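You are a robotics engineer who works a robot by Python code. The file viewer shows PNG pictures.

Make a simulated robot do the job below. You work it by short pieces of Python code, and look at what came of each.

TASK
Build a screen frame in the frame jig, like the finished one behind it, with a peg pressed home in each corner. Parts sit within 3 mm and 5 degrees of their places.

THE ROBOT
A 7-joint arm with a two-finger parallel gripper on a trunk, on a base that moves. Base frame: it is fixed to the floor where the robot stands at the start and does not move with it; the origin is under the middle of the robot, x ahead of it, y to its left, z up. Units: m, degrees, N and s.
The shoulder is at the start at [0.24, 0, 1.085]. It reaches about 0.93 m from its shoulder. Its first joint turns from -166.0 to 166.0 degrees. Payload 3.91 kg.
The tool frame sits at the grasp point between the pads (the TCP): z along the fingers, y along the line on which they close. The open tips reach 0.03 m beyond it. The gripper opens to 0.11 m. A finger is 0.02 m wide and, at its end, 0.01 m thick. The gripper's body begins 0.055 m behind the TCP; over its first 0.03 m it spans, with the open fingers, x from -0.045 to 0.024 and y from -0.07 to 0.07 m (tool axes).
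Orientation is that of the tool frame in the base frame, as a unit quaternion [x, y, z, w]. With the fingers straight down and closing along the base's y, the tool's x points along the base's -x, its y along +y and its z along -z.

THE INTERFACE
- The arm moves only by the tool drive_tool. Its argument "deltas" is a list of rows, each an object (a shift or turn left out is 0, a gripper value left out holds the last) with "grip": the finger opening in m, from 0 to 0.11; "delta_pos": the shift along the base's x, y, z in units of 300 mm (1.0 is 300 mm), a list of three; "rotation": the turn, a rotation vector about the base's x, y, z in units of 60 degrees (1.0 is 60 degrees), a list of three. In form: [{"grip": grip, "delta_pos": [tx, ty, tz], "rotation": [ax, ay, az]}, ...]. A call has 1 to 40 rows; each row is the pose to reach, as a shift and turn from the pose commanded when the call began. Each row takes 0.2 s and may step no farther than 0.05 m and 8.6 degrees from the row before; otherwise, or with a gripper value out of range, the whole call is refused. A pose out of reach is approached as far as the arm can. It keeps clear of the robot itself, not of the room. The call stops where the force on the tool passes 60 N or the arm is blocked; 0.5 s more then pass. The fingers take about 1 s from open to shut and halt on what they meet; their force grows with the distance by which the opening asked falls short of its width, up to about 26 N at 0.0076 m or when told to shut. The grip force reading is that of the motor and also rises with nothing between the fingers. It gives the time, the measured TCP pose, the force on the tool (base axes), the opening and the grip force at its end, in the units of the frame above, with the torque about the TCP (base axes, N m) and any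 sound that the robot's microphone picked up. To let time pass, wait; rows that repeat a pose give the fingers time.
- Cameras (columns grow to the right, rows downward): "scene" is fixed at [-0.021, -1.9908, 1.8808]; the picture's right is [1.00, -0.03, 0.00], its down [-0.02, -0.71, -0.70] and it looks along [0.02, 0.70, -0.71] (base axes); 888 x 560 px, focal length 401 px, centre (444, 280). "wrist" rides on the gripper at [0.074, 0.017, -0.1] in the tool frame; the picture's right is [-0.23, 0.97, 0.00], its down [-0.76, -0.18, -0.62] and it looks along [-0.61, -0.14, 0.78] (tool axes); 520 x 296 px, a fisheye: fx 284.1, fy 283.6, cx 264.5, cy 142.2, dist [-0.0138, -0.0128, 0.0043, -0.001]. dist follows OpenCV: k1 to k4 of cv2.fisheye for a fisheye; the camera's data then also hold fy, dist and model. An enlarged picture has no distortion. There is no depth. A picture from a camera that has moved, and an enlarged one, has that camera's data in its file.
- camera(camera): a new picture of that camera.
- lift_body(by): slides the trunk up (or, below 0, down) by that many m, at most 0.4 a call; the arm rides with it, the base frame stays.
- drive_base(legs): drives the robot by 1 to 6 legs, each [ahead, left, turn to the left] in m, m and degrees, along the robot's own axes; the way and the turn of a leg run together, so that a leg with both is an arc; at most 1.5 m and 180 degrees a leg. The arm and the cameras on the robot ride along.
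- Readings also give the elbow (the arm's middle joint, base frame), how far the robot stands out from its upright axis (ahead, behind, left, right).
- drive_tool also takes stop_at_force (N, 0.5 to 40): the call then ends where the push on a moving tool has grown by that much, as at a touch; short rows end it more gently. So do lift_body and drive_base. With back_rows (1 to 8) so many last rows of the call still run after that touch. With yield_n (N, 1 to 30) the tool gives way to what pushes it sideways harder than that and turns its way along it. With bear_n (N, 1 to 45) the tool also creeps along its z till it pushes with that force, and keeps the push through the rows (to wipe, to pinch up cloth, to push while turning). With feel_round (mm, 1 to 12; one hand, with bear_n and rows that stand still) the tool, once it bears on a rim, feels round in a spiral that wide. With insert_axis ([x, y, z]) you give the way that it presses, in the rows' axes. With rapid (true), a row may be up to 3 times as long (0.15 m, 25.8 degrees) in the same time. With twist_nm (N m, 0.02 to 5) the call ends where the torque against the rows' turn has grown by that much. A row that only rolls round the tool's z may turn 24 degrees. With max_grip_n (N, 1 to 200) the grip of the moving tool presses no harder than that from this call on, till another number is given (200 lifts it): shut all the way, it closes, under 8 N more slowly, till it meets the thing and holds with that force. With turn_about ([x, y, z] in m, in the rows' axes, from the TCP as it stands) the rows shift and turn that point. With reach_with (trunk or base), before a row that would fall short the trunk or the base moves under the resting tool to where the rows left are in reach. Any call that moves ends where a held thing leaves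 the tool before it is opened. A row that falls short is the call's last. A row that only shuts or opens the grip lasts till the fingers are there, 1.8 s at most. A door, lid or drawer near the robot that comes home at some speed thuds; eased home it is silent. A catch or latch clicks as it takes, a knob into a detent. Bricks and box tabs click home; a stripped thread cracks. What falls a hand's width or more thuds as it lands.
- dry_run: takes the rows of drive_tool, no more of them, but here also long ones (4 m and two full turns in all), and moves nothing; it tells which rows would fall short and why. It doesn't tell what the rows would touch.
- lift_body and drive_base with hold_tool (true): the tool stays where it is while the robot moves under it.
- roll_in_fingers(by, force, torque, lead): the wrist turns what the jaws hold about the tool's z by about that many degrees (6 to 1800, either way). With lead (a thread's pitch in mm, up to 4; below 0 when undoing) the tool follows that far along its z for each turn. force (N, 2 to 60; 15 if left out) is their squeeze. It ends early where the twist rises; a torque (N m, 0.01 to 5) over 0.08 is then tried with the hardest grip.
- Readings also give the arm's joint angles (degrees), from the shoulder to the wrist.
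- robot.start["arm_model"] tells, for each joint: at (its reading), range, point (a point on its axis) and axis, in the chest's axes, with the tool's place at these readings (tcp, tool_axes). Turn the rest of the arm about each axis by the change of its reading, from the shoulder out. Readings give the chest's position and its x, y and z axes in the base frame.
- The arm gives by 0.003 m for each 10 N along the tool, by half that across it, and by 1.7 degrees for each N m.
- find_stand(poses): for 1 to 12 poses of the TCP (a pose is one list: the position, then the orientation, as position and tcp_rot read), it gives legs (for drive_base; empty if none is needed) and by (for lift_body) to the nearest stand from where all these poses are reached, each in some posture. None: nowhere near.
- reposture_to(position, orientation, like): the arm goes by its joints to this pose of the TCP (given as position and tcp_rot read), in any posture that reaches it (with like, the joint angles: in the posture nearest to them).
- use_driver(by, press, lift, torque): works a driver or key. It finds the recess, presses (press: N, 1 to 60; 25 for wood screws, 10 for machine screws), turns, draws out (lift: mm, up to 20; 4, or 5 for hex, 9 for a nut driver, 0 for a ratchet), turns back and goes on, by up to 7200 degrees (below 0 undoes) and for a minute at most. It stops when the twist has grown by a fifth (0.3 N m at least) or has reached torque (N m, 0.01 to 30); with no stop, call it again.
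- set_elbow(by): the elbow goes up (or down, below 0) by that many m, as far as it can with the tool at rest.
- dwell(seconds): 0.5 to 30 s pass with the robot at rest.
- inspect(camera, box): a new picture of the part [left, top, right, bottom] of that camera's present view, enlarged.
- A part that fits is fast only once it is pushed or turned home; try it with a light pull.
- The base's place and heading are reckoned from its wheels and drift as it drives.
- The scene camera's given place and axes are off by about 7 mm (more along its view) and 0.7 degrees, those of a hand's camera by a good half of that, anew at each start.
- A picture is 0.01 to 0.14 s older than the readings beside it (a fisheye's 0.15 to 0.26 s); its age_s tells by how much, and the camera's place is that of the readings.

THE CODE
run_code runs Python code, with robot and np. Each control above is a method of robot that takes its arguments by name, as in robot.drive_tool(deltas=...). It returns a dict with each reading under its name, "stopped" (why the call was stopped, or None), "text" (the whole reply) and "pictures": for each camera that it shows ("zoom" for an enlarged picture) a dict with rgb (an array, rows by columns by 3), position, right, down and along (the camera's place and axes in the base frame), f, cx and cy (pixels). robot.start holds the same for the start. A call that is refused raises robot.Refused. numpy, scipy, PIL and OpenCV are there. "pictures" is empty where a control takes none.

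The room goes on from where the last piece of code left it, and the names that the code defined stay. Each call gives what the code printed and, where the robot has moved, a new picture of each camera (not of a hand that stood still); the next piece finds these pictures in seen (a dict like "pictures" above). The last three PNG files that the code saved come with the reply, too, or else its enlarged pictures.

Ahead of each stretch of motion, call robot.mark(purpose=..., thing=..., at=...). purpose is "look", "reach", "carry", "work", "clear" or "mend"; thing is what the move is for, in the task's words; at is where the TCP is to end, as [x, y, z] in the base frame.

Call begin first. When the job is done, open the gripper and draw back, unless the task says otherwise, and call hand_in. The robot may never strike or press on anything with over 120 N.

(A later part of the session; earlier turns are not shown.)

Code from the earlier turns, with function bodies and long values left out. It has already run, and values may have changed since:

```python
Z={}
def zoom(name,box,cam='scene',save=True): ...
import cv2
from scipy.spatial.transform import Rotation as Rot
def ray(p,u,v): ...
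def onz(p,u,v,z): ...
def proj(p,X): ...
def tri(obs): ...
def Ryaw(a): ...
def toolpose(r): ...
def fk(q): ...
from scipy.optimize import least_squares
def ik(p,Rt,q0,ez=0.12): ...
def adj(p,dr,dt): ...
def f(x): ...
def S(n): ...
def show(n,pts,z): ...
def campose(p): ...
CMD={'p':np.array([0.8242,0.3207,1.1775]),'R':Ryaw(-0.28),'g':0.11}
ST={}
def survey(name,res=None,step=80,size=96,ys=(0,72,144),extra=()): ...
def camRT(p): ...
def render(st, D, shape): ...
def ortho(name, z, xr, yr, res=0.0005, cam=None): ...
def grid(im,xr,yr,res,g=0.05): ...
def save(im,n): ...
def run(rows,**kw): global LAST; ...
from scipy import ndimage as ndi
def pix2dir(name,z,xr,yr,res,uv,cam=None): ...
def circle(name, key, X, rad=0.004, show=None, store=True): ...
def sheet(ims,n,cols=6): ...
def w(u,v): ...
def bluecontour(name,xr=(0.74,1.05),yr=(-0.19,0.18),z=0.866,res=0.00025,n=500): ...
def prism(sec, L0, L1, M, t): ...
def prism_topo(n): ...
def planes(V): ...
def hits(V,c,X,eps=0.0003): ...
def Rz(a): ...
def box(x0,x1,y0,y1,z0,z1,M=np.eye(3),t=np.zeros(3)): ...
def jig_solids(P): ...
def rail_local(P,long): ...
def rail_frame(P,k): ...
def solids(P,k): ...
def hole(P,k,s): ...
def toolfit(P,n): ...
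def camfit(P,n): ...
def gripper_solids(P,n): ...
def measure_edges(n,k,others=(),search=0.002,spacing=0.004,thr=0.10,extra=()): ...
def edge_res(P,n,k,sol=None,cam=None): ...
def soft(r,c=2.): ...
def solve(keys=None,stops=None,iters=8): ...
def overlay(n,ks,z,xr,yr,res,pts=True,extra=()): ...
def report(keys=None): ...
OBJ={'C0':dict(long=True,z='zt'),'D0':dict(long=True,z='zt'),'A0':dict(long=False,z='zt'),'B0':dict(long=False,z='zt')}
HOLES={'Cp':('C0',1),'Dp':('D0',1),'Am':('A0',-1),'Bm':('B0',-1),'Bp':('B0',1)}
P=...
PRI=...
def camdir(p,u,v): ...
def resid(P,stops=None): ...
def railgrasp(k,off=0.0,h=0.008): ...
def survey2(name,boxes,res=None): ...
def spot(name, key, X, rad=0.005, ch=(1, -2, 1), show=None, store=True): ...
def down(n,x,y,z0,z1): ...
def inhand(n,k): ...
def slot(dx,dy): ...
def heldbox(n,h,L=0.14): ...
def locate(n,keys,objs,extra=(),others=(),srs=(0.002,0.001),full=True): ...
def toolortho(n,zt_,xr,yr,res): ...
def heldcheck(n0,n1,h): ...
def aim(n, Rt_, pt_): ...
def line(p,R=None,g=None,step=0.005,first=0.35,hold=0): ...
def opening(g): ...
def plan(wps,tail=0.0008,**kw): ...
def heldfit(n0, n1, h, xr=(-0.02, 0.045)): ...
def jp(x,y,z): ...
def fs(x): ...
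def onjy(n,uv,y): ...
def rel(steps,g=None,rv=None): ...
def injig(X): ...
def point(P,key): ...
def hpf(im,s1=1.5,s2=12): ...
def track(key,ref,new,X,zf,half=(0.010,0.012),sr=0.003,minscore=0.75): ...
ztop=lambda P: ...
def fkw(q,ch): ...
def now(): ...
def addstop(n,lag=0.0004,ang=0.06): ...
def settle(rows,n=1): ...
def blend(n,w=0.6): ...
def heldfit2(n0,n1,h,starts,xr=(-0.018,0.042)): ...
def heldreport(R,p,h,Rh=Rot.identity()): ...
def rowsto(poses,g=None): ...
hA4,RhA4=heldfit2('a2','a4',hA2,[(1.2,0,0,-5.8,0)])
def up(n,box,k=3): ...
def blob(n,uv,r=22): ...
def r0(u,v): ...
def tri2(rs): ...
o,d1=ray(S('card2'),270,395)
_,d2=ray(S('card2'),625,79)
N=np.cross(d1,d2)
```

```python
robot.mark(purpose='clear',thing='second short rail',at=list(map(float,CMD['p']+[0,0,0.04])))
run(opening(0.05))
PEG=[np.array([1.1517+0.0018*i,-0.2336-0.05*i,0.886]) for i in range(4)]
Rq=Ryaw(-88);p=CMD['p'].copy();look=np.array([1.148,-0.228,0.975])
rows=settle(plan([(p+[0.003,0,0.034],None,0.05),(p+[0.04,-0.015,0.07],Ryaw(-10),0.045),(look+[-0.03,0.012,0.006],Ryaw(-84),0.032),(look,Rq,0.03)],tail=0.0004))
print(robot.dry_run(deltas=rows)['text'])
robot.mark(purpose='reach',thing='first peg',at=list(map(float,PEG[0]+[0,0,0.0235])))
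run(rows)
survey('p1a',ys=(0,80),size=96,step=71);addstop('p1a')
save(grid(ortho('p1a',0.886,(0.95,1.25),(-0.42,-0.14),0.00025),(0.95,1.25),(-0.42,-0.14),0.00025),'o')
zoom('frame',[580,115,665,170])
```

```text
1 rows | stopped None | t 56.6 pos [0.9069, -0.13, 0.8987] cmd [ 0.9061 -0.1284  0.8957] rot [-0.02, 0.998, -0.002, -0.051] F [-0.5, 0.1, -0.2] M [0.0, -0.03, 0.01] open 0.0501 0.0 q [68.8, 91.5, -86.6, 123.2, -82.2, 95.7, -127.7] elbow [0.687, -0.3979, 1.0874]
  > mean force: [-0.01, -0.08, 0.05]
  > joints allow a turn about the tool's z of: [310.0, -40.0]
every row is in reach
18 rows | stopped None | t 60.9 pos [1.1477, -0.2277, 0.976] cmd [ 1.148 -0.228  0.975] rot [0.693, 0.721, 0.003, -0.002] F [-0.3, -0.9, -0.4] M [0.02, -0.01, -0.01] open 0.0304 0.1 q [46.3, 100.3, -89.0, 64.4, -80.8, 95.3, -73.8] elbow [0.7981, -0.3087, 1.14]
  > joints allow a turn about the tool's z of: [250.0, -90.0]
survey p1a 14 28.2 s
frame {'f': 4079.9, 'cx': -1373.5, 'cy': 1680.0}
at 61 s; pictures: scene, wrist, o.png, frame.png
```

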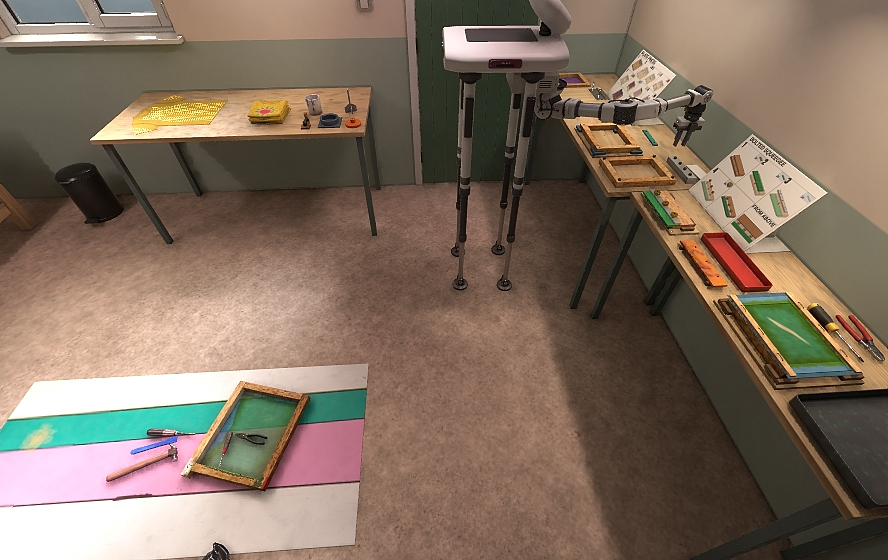

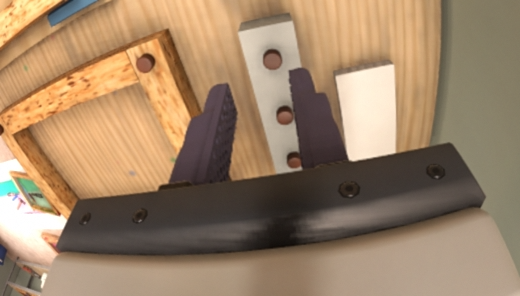

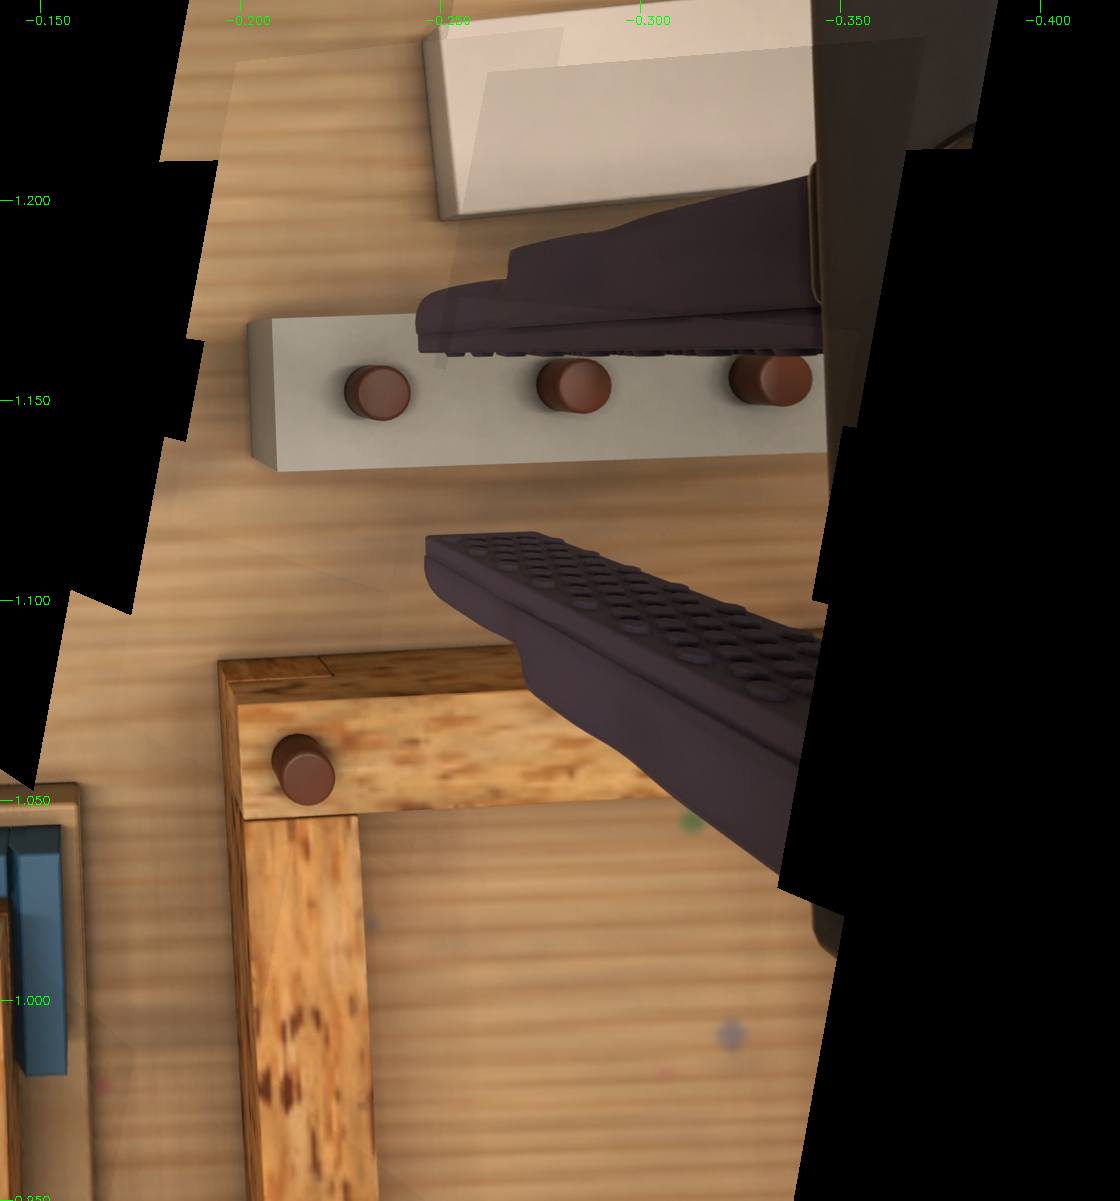

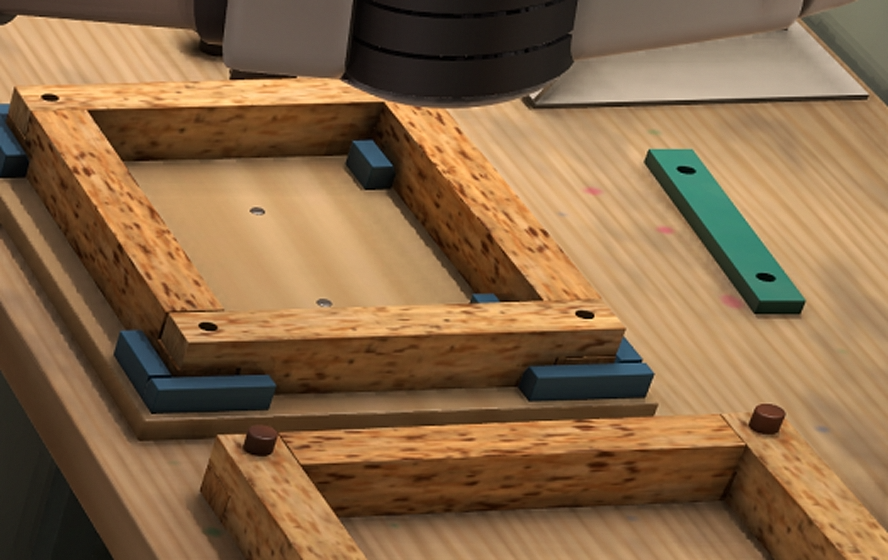

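```python
def pegfit(n,X,show=None,r0=0.0068,hh=0.008,hide=None):
    # silhouette of an upright cylinder head whose top centre is near X (height X[2] taken as known)
    res=0.00008;h=0.018;X=np.array(X,float);xr=(X[0]-h,X[0]+h);yr=(X[1]-h,X[1]+h);im=ortho(n,X[2],xr,yr,res);c=ST[n]['fit'][1]
    g=cv2.GaussianBlur(im.astype(np.float32),(0,0),1.5);red=(g[...,0]-g[...,1])/(g.sum(2)+30)
    def outline(x):
        top=np.array([x[0],x[1]]);k=(X[2]-c[2])/(X[2]-x[3]-c[2]);bot=c[:2]+(top-c[:2])*k;a=np.linspace(0,2*np.pi,90,endpoint=False);nn=np.c_[np.cos(a),np.sin(a)]
        use=(nn@top+x[2])>=(nn@bot+x[2]*k);return np.where(use[:,None],top+nn*x[2],bot+nn*x[2]*k),nn,use
    x=np.array([X[0],X[1],r0,hh]);t=None
    for sr in(0.003,0.0012,0.0007):
        Pp,nn,use=outline(x);t=np.arange(-sr,sr,res/2);Q=Pp[:,None]+t[None,:,None]*nn[:,None];U=((yr[1]-Q[...,1])/res).astype(np.float32);V=((xr[1]-Q[...,0])/res).astype(np.float32)
        if sr>0.002: pr=-cv2.remap(red,U,V,cv2.INTER_LINEAR)
        else: pr=cv2.remap(g[...,1],U,V,cv2.INTER_LINEAR)
        G=np.gradient(ndi.gaussian_filter1d(pr,2,axis=1),axis=1);kk=G.argmax(1);E=Pp+t[kk][:,None]*nn;ok=G.max(1)>0.25*np.median(G.max(1))
        s=least_squares(lambda x:np.r_[(((E-outline(x)[0])*nn).sum(1)*ok)/0.0001,(x[3]-hh)/0.00005],x,loss='cauchy',x_scale=0.001);x=s.x
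    if show is not None:
        v=im.copy();Pp=outline(x)[0];cv2.polylines(v,[(np.c_[(yr[1]-Pp[:,1])/res,(xr[1]-Pp[:,0])/res]*16).astype(np.int32)],True,(0,255,0),1,cv2.LINE_AA,4);show.append(cv2.resize(v,(300,300)))
    return np.array([x[0],x[1],X[2]]),x[2]
sh=[]
for i in range(3): print(pegfit('p1a',PEG[i],sh))
for i in(2,3): print(pegfit('s0',PEG[i],sh))
sheet(sh,'c',5)
zoom('z2',[630,140,646,156]);zoom('z1',[592,145,608,156])
R,p=now();print((p-CMD['p'])*1000,np.degrees((R*CMD['R'].inv()).as_rotvec()))
```

```text
(array([ 1.1518, -0.2356,  0.886 ]), np.float64(0.006953154507922528))
(array([ 1.1536, -0.2858,  0.886 ]), np.float64(0.0069343258802758625))
(array([ 1.1554, -0.336 ,  0.886 ]), np.float64(0.006952747508866105))
(array([ 1.1558, -0.3344,  0.886 ]), np.float64(0.006679754500679192))
(array([ 1.1575, -0.3841,  0.886 ]), np.float64(0.006713556296388921))
z2 {'f': 6411.3, 'cx': -2660.0, 'cy': 2392.0}
z1 {'f': 6411.3, 'cx': -2052.0, 'cy': 2352.0}
[-1.9104 -0.6224  0.5786] [0.2988 0.0769 0.1537]
at 61 s; pictures: c.png, z2.png, z1.png
```

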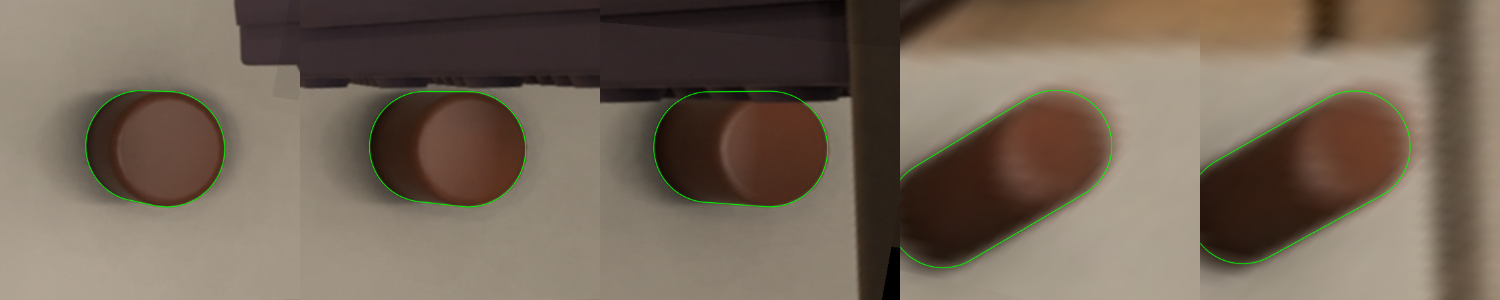

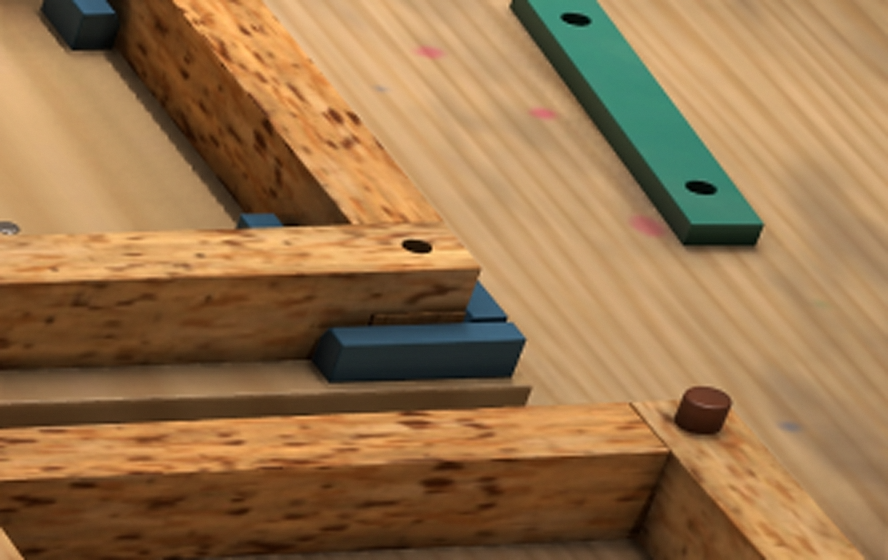

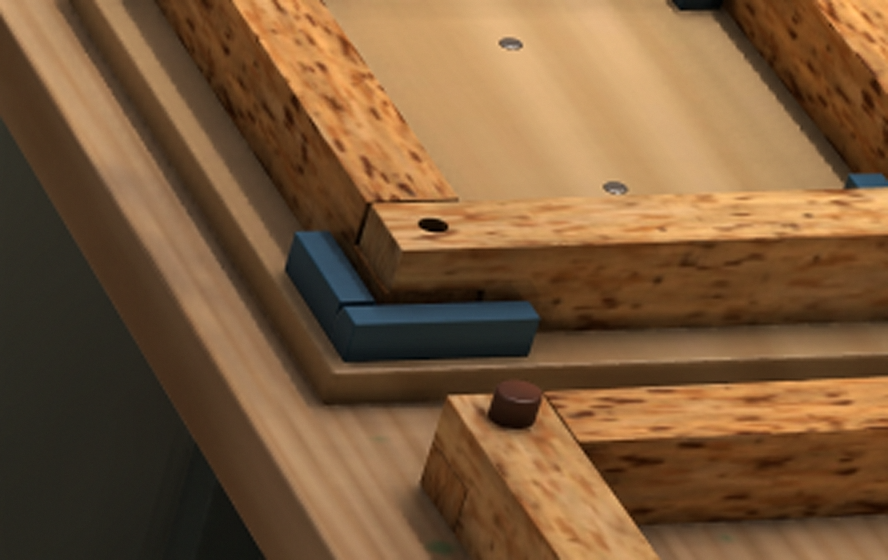

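```python
PEG=[np.array([1.1518+0.0018*i,-0.2353-0.05*i,0.8864]) for i in range(4)]
g=PEG[0]+[0,0,-0.008+0.0013+0.03]
Rc=Rot.from_rotvec(np.radians([-0.15,0,0]))*Rq;gc=g-[-0.0012,-0.0003,0.0004]
robot.mark(purpose='reach',thing='first peg',at=list(map(float,g)))
rows=settle(plan([(gc+[0,0,0.022],Rc,None),(gc,Rc,None)],vmax=0.025,tail=0.0004))
run(rows)
R,p=now();print('fk-target',(p-g)*1000,np.degrees((R*Rq.inv()).as_rotvec()))
CEN=[(215,30,305,120),(215,100,305,190),(150,0,370,200)]
survey2('p1b',CEN);addstop('p1b')
sh=[];X,r_=pegfit('p1b',PEG[0],sh);Rt,pt=toolfit(P,'p1b');print(X,r_,'in tool',Rt.inv().apply(X-pt)*1000)
save(ST['p1b']['tiles'][0]['rgb'],'t');sheet(sh,'c',2)
zoom('z',[655,147,710,181.7])
```

```text
7 rows | stopped None | t 62.4 pos [1.151, -0.2362, 0.91] cmd [ 1.153  -0.235   0.9093] rot [0.693, 0.721, 0.003, -0.002] F [2.3, 1.8, 3.9] M [0.0, 0.01, -0.01] open 0.0297 0.1 q [46.5, 95.4, -92.1, 64.5, -83.9, 90.2, -74.6] elbow [0.7984, -0.3119, 1.1098]
  > joints allow a turn about the tool's z of: [250.0, -90.0]
fk-target [ 0.0457 -0.827   1.0617] [ 0.3763 -0.1268  0.2457]
survey p1b 3 7.1 s
[ 1.1523 -0.235   0.8864] 0.006965722403578542 in tool [ 0.9742  0.4107 24.3696]
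z {'f': 6411.3, 'cx': -3372.0, 'cy': 2130.4}
at 62 s; pictures: scene, wrist, t.png, c.png, z.png
```

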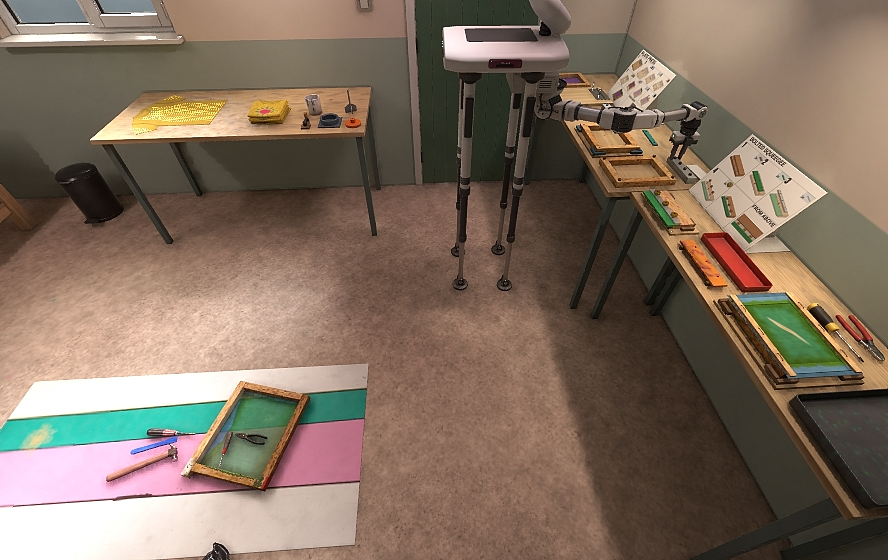

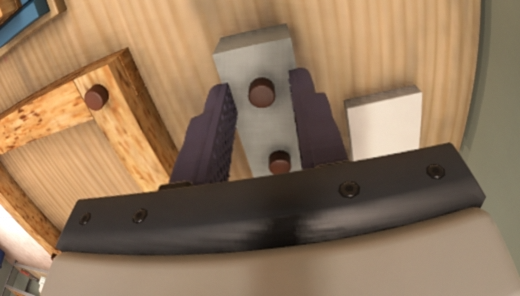

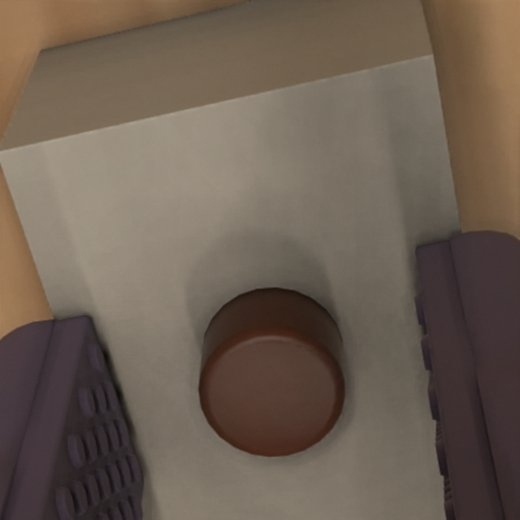

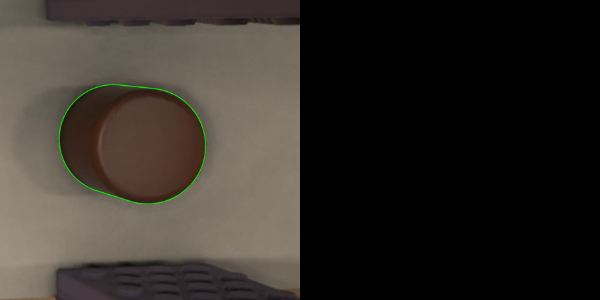

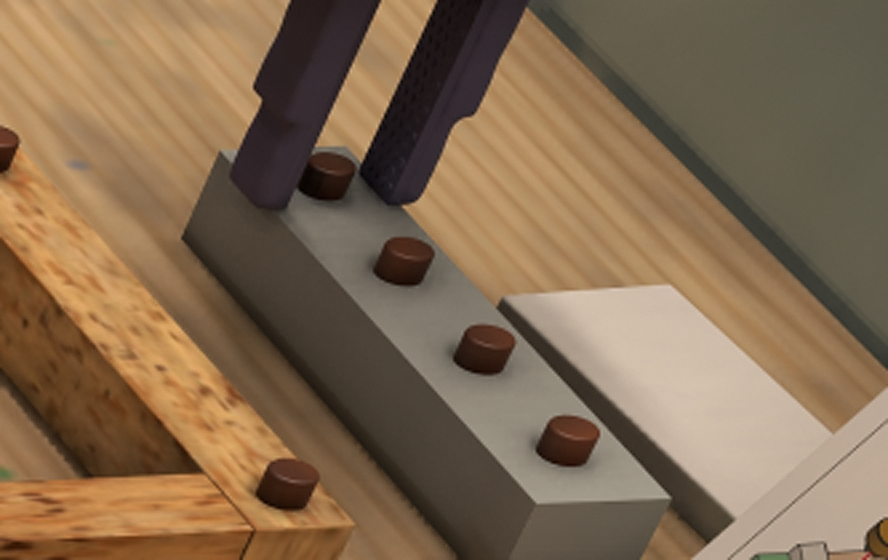

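```python
TIP=0.0323
robot.mark(purpose='reach',thing='first peg',at=list(map(float,CMD['p']+[0.0002,0.0007,0.0022])))
r=run(rel([(0.2,0.7,2.2)])+rel([(0.2,0.7,2.2)],g=0.0))
print(now()[1]);assert 0.009<r['opening']<0.016
CORN={'AC':slot(-0.0953,-0.1257),'AD':slot(0.0947,-0.1257),'BC':slot(-0.0957,0.1242),'BD':slot(0.0943,0.1242)}
for k in CORN: CORN[k]=CORN[k]+[0,0,0.03]
p=CMD['p'].copy();hov=CORN['AC']+[0,0,0.0336+0.029+0.014]
rows=settle(plan([(p+[0,0,0.012],None,None),(p+[0,0,0.04],None,None),(p+[-0.05,0.018,0.066],None,None),(hov+[0.03,-0.008,0.008],None,None),(hov,None,None)],tail=0.0004))
t=robot.dry_run(deltas=rows)['text'];print(t);assert 'every row' in t
robot.mark(purpose='carry',thing='first peg',at=list(map(float,CORN['AC']+[0,0,0.0336])))
run(rows)
PB=[(215,0,305,90),(215,55,305,145),(130,0,370,200)]
survey2('p1c',PB+[(300,0,420,120),(400,40,520,160)]);addstop('p1c')
save(np.hstack([t['rgb'] for t in ST['p1c']['tiles'][:3]]),'t')
zoom('z',[585,125,625,160])
```

```text
2 rows | stopped None | t 63.3 pos [1.1523, -0.2363, 0.9108] cmd [ 1.1532 -0.2343  0.9115] rot [0.693, 0.721, 0.003, -0.002] F [0.2, -1.2, 0.1] M [-0.01, -0.01, -0.02] open 0.0125 25.9 q [46.5, 95.4, -92.0, 64.6, -83.9, 90.3, -74.6] elbow [0.7994, -0.3126, 1.1128]
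  > joints allow a turn about the tool's z of: [250.0, -90.0]
[ 1.1517 -0.2355  0.9112]
every row is in reach
15 rows | stopped None | t 66.4 pos [0.8068, -0.1335, 0.9648] cmd [ 0.8084 -0.1326  0.9664] rot [0.694, 0.72, 0.004, -0.002] F [-0.4, 1.1, 0.4] M [0.01, 0.0, -0.01] open 0.0125 26.2 q [85.5, 101.7, -74.0, 142.2, -70.2, 89.9, -34.1] elbow [0.5865, -0.4224, 1.1581]
  > joints allow a turn about the tool's z of: [70.0, -140.0]
survey p1c 5 11.4 s
z {'f': 6411.3, 'cx': -2132.0, 'cy': 2480.0}
at 66 s; pictures: scene, wrist, t.png, z.png
```

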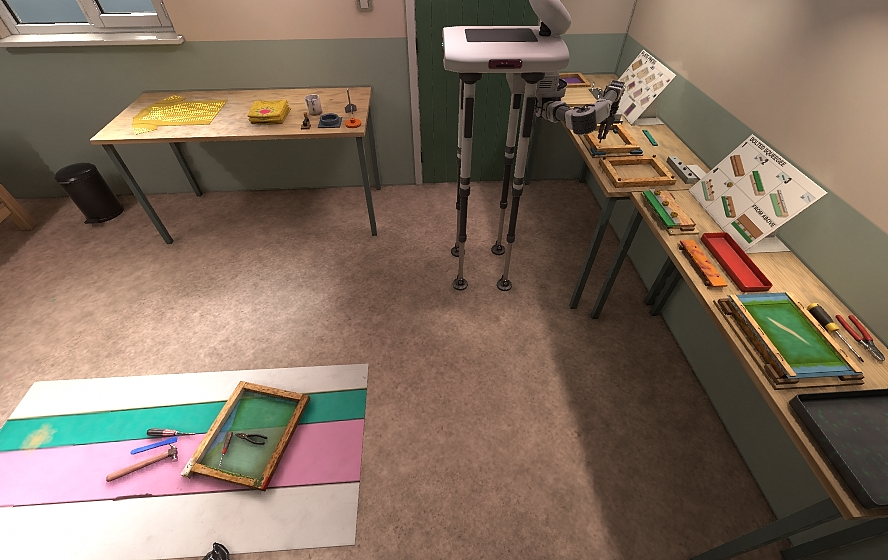

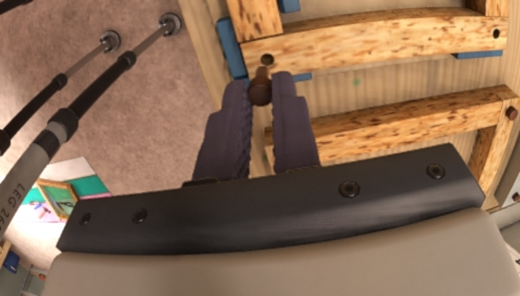

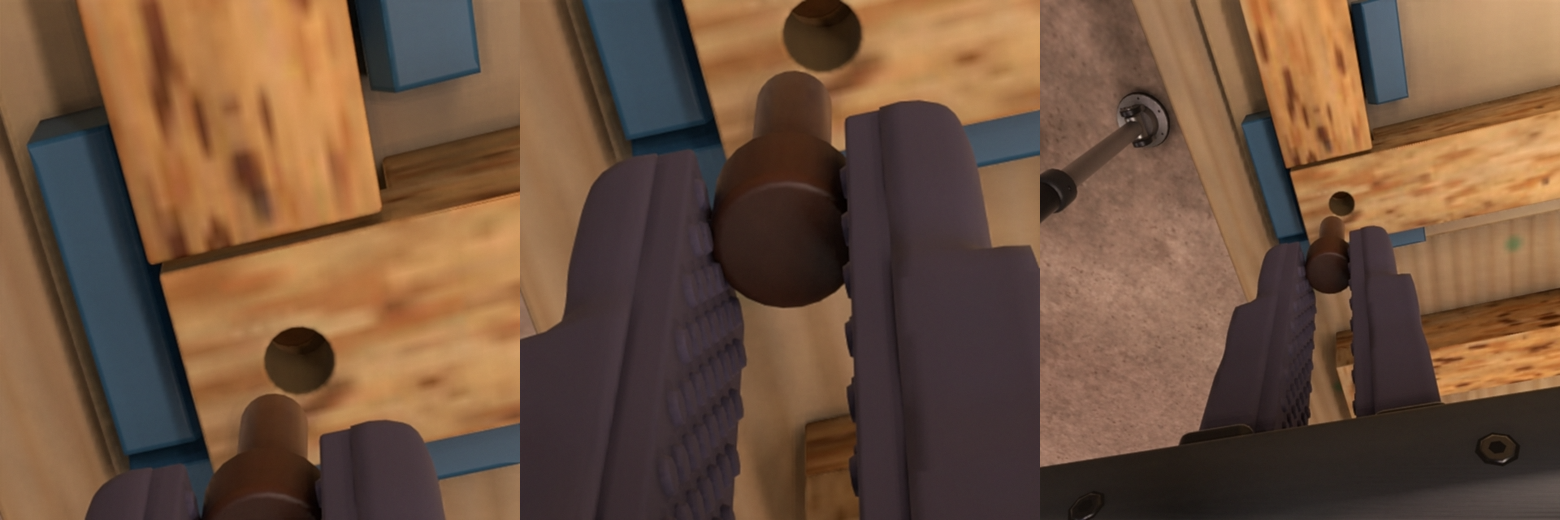

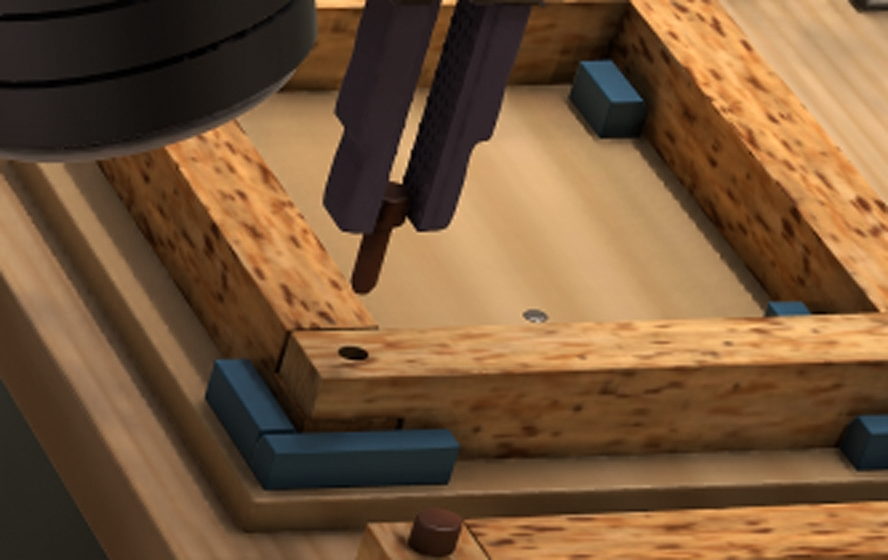

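```python
OBJ['A1']=dict(long=False,z='zp');P['A1']=np.r_[slot(-0.0003,-0.1257)[:2],P['jig'][2]+np.pi/2];PRI['A1']=(P['A1'].copy(),np.array([.002,.001,.005]))
HOLES.update({'A1f':('A1',-1),'A1n':('A1',1)})
PRI['Tp1c']=(np.zeros(6),np.r_[[0.0008]*3,[np.radians(0.08)]*3])
locate('p1c',[('A1n',.0044),('A1f',.0044)],['jig','A1','C2'],others=['D2'],srs=(0.002,0.001));report(['Tp1c','A1','C2','he'])
for k in('A1','C2','D2','B1'): print(k,injig(hole(P,k,1)),injig(hole(P,k,-1)))
save(overlay('p1c',['jig','A1','C2'],P['zp'][0]+0.03,(0.77,0.88),(-0.17,-0.06),0.00011),'o')
xr=(-0.02,0.012);yr=(-0.012,0.012)
save(np.hstack([toolortho('p1c',0.0249,(-0.012,0.020),yr,0.00005)[:640,:480],toolortho('p1c',0.056,xr,yr,0.00005)[:640,:480]]),'t')
save(cv2.resize(Z['z']['rgb'][170:390,290:450],None,fx=4,fy=4,interpolation=cv2.INTER_CUBIC),'s')
```

```text
p1c edges [53, 108, 28] cost 306.23669553770134 [('jig', np.float64(0.14)), ('A1', np.float64(0.21)), ('C2', np.float64(0.18))]
p1c tool-cmd [-2.88  0.11  0.17] [ 0.54 -0.23  0.18]
Tp1c [ 0.6  1.6 -0.1  0.3 -1.4 -0.7] +- [0.2 0.3 0.2 1.3 1.  0.8]
A1 [ 903.9 -128.8 1608.7] +- [0.2 0.3 1.1]
C2 [803.6  -6.6  35.3] +- [0.3 0.3 2.3]
he [-4.9  0.3 -1.2  1.7  3.6 -7.9] +- [0.2 0.2 0.4 0.5 0.6 0.7]
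A1 [ -94.7841 -125.5346   29.555 ] [  95.2414 -125.2549   29.555 ]
C2 [-95.378  125.448   14.7775] [ -95.6562 -124.6085   14.7775]
D2 [ 95.5507 124.9724  14.7775] [  96.0199 -125.0838   14.7775]
B1 [-95.7036 124.3042  29.555 ] [ 94.3221 124.2439  29.555 ]
at 66 s; pictures: o.png, t.png, s.png
```

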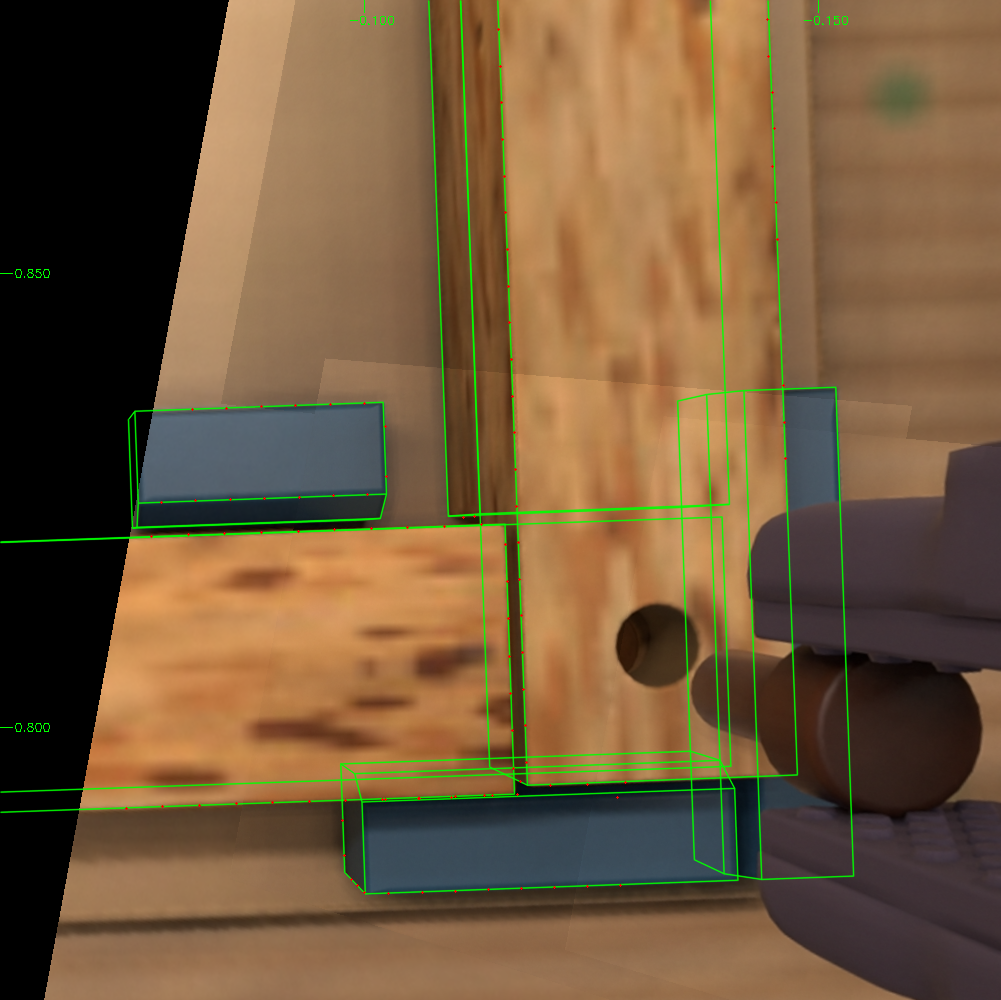

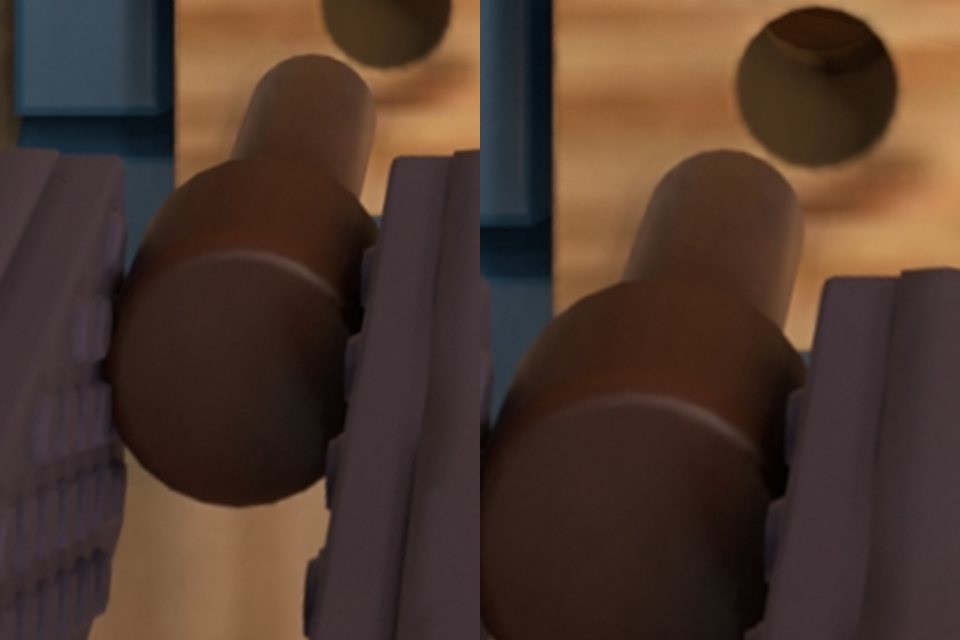

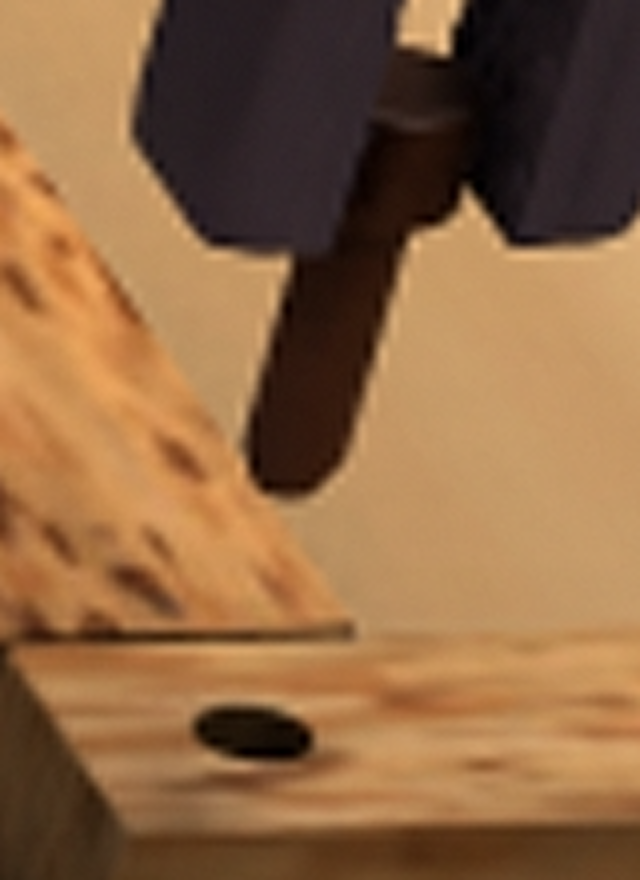

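```python
Rt,pt=toolfit(P,'p1c');H=hole(P,'A1',1);off=proj(S('z'),H)[0]-np.array([290+253/4,170+732/4]);print(off)
c=ST['p1c']['fit'][1];Xw=pt+Rt.apply([0.0005,0.0002,0.056]);dw=(Xw-c)/np.linalg.norm(Xw-c)
X,e=tri2([(c,dw),ray(S('z'),*(np.array([290+297/4,170+452/4])+off))]);print('end centre in tool',Rt.inv().apply(X-pt)*1000,e)
Xw=pt+Rt.apply([0.0014,0.0,0.0249]);dw=(Xw-c)/np.linalg.norm(Xw-c)
X2,e=tri2([(c,dw),ray(S('z'),*(np.array([290+395/4,170+88/4])+off))]);print('head top in tool',Rt.inv().apply(X2-pt)*1000,e)
print('end - hole',(X-H)*1000,'tilt',np.degrees((Rt*Rq.inv()).as_rotvec()))
```

```text
[0.7097 1.4058]
end centre in tool [ 1.0215  0.5483 54.5872] [0.2, 0.2]
head top in tool [ 1.3742  0.0519 24.8997] [0.1, 0.1]
end - hole [-2.6768  1.4082 22.6303] tilt [ 0.3899 -0.2255  0.1823]
at 66 s; pictures: none, as the robot has not moved
```

```python
hp1=np.array([0.0009,0.0003,0.0548])
def goal(n,H,hp,dz,wrot=1.0):
    # shift (mm) and turn (deg) that put the peg's end centre dz above H, upright
    Rt,pt=toolfit(P,n);rv=(Rq*Rt.inv()).as_rotvec()*[wrot,wrot,0];R2=Rot.from_rotvec(rv)*Rt
    return (H+[0,0,dz]-R2.apply(hp)-pt)*1000,np.degrees(rv)
Haim=0.75*hole(P,'A1',1)+0.25*hole(P,'C2',-1);Haim[2]=H[2]
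d,rv=goal('p1c',Haim,hp1,0.007);print(d,rv)
robot.mark(purpose='carry',thing='first peg',at=list(map(float,CMD['p']+d/1000)))
run(rel([[d[0],d[1],d[2]*s] for s in(0.35,0.8,0.98,1,1)],rv=rv))
def pegstop(n,objs,others,H,hp,boxes=((215,0,305,90),(215,55,305,145),(130,0,370,200),(300,0,420,120)),keys=()):
    survey2(n,boxes);addstop(n);PRI['T'+n]=(np.zeros(6),np.r_[[0.001]*3,[np.radians(0.06)]*3])
    prev=PREV.get('T')
    if prev is not None: P['T'+n][:3]=P['T'+prev][:3];ST[n]['fit']=camfit(P,n)
    Rt,pt=toolfit(P,n);pb=box(-.008,.010,-.008,.008,.02,.06,Rt.as_matrix(),pt)
    locate(n,keys,objs,others=others,extra=[pb],srs=(0.0015,0.0008),full=False);report(['T'+n])
    Rt,pt=toolfit(P,n);print('end - hole mm',((pt+Rt.apply(hp)-H)*1000).round(2),'tilt',np.degrees((Rt*Rq.inv()).as_rotvec()).round(2))
    xr=(H[0]-.04,H[0]+.06);yr=(H[1]-.04,H[1]+.06);im=overlay(n,objs,H[2],xr,yr,0.000125);cv2.circle(im,(480,480),36,(0,255,255),1);save(im,'o')
PREV={'T':'p1c'}
pegstop('p1d',['jig','A1','C2'],['D2'],H,hp1)
zoom('z',[585,125,625,160])
```

```text
[  2.9088  -0.6826 -15.4067] [-0.3899  0.2255 -0.    ]
5 rows | stopped None | t 67.5 pos [0.8099, -0.1348, 0.9514] cmd [ 0.8113 -0.1332  0.951 ] rot [0.693, 0.721, 0.0, 0.001] F [-0.2, 0.8, 1.1] M [0.01, 0.02, -0.04] open 0.0125 26.2 q [84.8, 101.2, -77.1, 142.2, -73.0, 89.0, -34.0] elbow [0.5926, -0.4235, 1.1551]
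  > joints allow a turn about the tool's z of: [80.0, -140.0]
survey p1d 4 9.0 s
p1d edges [35, 54, 31] cost  [('jig', np.float64(0.18)), ('A1', np.float64(0.16)), ('C2', np.float64(0.12))]
p1d tool-cmd [-1.33 -1.36  1.01] [ 0.46 -0.19  0.17]
Tp1d [ 1.1  1.   0.6  0.  -0.7 -1. ] +- [0.1 0.1 0.2 1.  0.9 0.6]
end - hole mm [ 1.28 -1.32  7.84] tilt [-0.08  0.04  0.17]
z {'f': 6411.3, 'cx': -2132.0, 'cy': 2480.0}
at 68 s; pictures: scene, wrist, o.png, z.png
```

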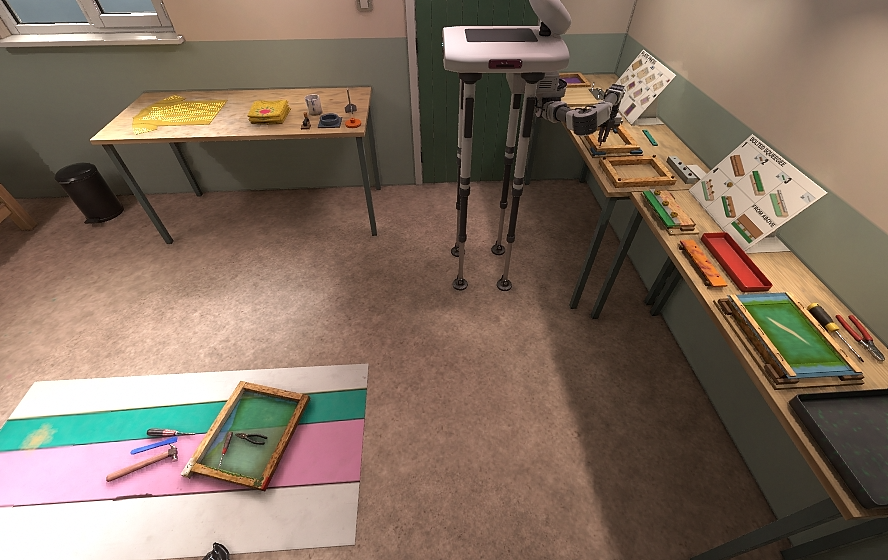

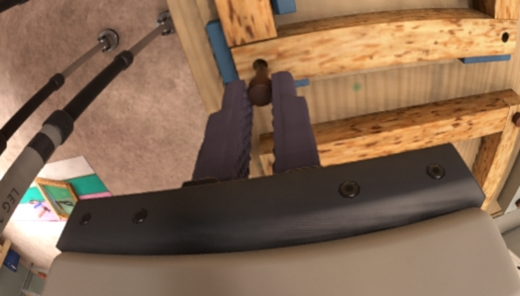

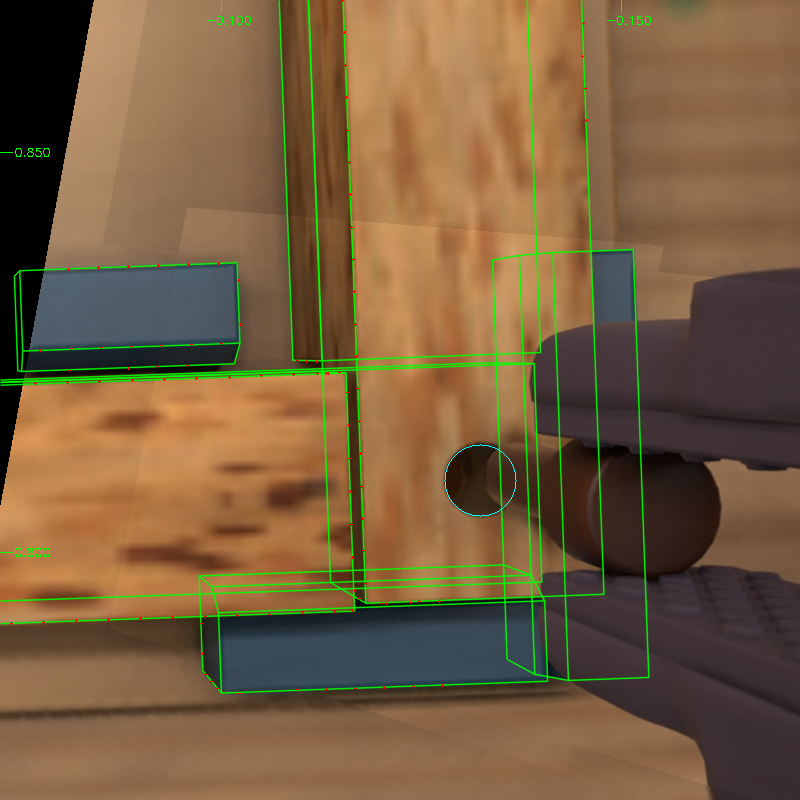

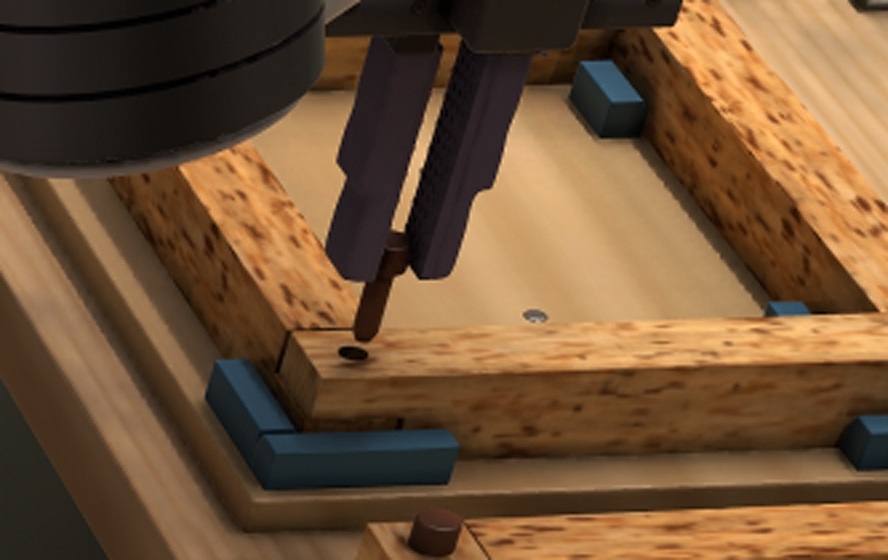

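```python
d,rv=goal('p1d',Haim,hp1,-0.0218,0);print(d)
R0_,p0_=now();E0=toolfit(P,'p1d')[1]+toolfit(P,'p1d')[0].apply(hp1)-H
def pegnow(hp):
    R,p=now();return ((p+R.apply(hp)-p0_-R0_.apply(hp)+E0)*1000).round(2)
lat=d[:2]*0.85
robot.mark(purpose='work',thing='first peg',at=list(map(float,CMD['p']+d/1000)))
zs=[-1,-2.5,-5,-8,-12,-16,-19,-22,-25,-28,d[2],d[2]]
r=run(rel([[lat[0],lat[1],z] for z in zs]),stop_at_force=12)
print(pegnow(hp1))
zoom('z',[585,125,625,160])
```

```text
[ -1.5086   1.5457 -29.6393]
12 rows | stopped stopped in row 11: the force on the tool changed by as much as was asked; the commanded pose now lies on the row's line, as far along as the tool got | t 70.2 pos [0.8084, -0.1338, 0.931] cmd [ 0.8101 -0.1319  0.9214] rot [0.693, 0.721, 0.0, 0.001] F [-1.4, -0.8, 2.2] M [0.03, 0.09, 0.05] open 0.0125 26.2 q [84.3, 100.1, -80.9, 143.3, -76.7, 87.4, -33.0] elbow [0.5975, -0.4231, 1.1434]
  > joints allow a turn about the tool's z of: [110.0, -140.0]
  > stopped in row 11: the force on the tool changed by as much as was asked; the commanded pose now lies on the row's line, as far along as the tool got
[  0.36   0.63 -13.68]
z {'f': 6411.3, 'cx': -2132.0, 'cy': 2480.0}
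at 70 s; pictures: scene, wrist, z.png
```

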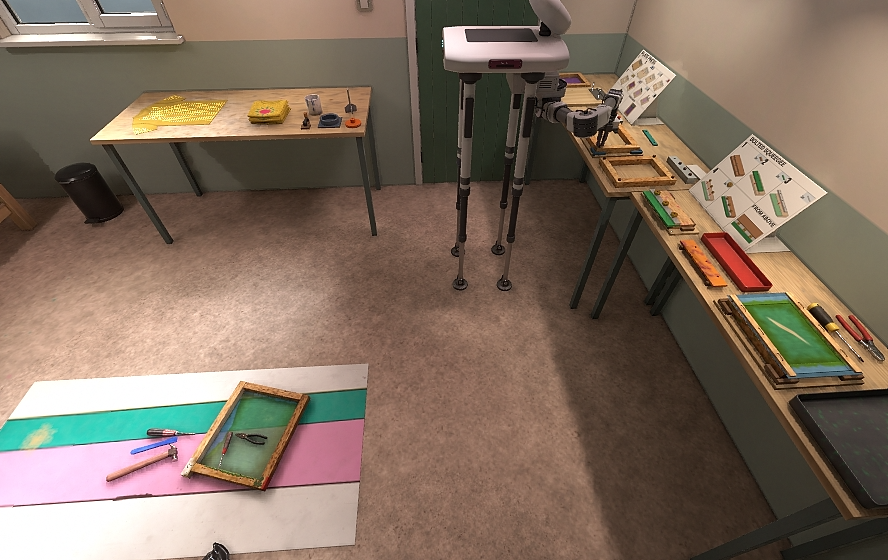

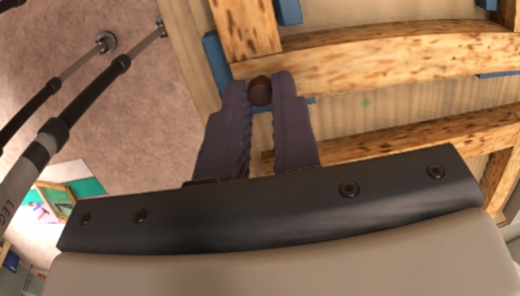

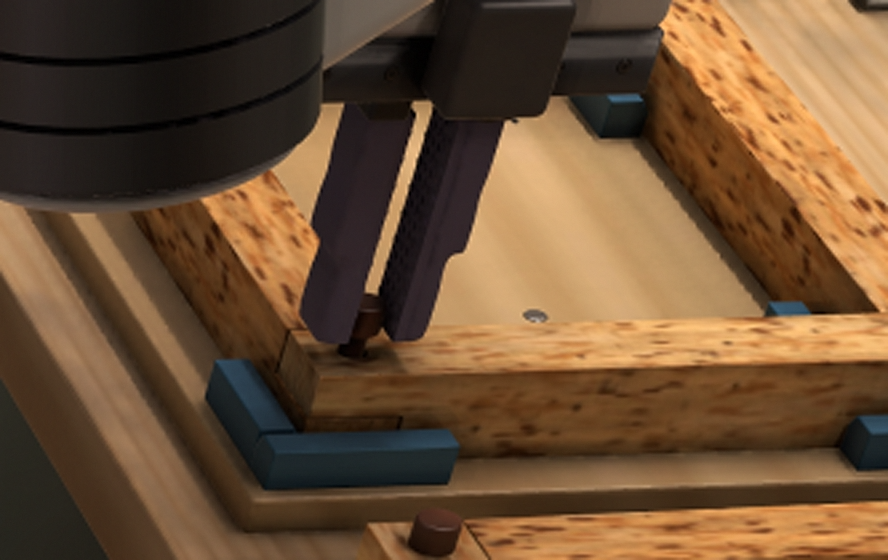

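```python
CMD['p'][2]=now()[1][2]-0.0005
def newobj(k,old,sig=(.001,.001,.004)):
    OBJ[k]=dict(OBJ[old]);P[k]=P[old].copy();PRI[k]=(P[k].copy(),np.array(sig))
newobj('A2','A1');newobj('C3','C2');PREV['T']='p1d'
pegstop('p1e',['jig','A2','C3'],['D2'],H,hp1,boxes=((215,0,305,90),(215,55,305,145),(130,0,370,200),(300,0,420,120),(420,20,520,120)))
for k in('A1','A2','C2','C3'): print(k,injig(hole(P,k,1)),injig(hole(P,k,-1)))
save(np.hstack([toolortho(n,0.0249,(-0.012,0.020),(-.012,.012),0.00005)[:640,:480] for n in('p1c','p1e')]),'t')
save(cv2.resize(Z['z']['rgb'][270:490,260:460],None,fx=4,fy=4,interpolation=cv2.INTER_CUBIC),'s')
```

```text
survey p1e 5 9.7 s
p1e edges [60, 97, 32] cost  [('jig', np.float64(0.12)), ('A2', np.float64(0.28)), ('C3', np.float64(0.12))]
p1e tool-cmd [-1.41 -0.24  1.  ] [ 0.44 -0.19  0.18]
Tp1e [ 0.6  1.5  0.5  0.1 -0.8 -0.6] +- [0.  0.1 0.1 0.9 0.7 0.4]
end - hole mm [ -0.07   1.09 -13.82] tilt [-0.1   0.03  0.18]
A1 [ -94.7841 -125.5346   29.555 ] [  95.2414 -125.2549   29.555 ]
A2 [ -96.2441 -124.6105   29.555 ] [  93.7803 -125.3352   29.555 ]
C2 [-95.378  125.448   14.7775] [ -95.6562 -124.6085   14.7775]
C3 [-95.2817 125.5452  14.7775] [ -95.3397 -124.5115   14.7775]
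at 70 s; pictures: o.png, t.png, s.png
```

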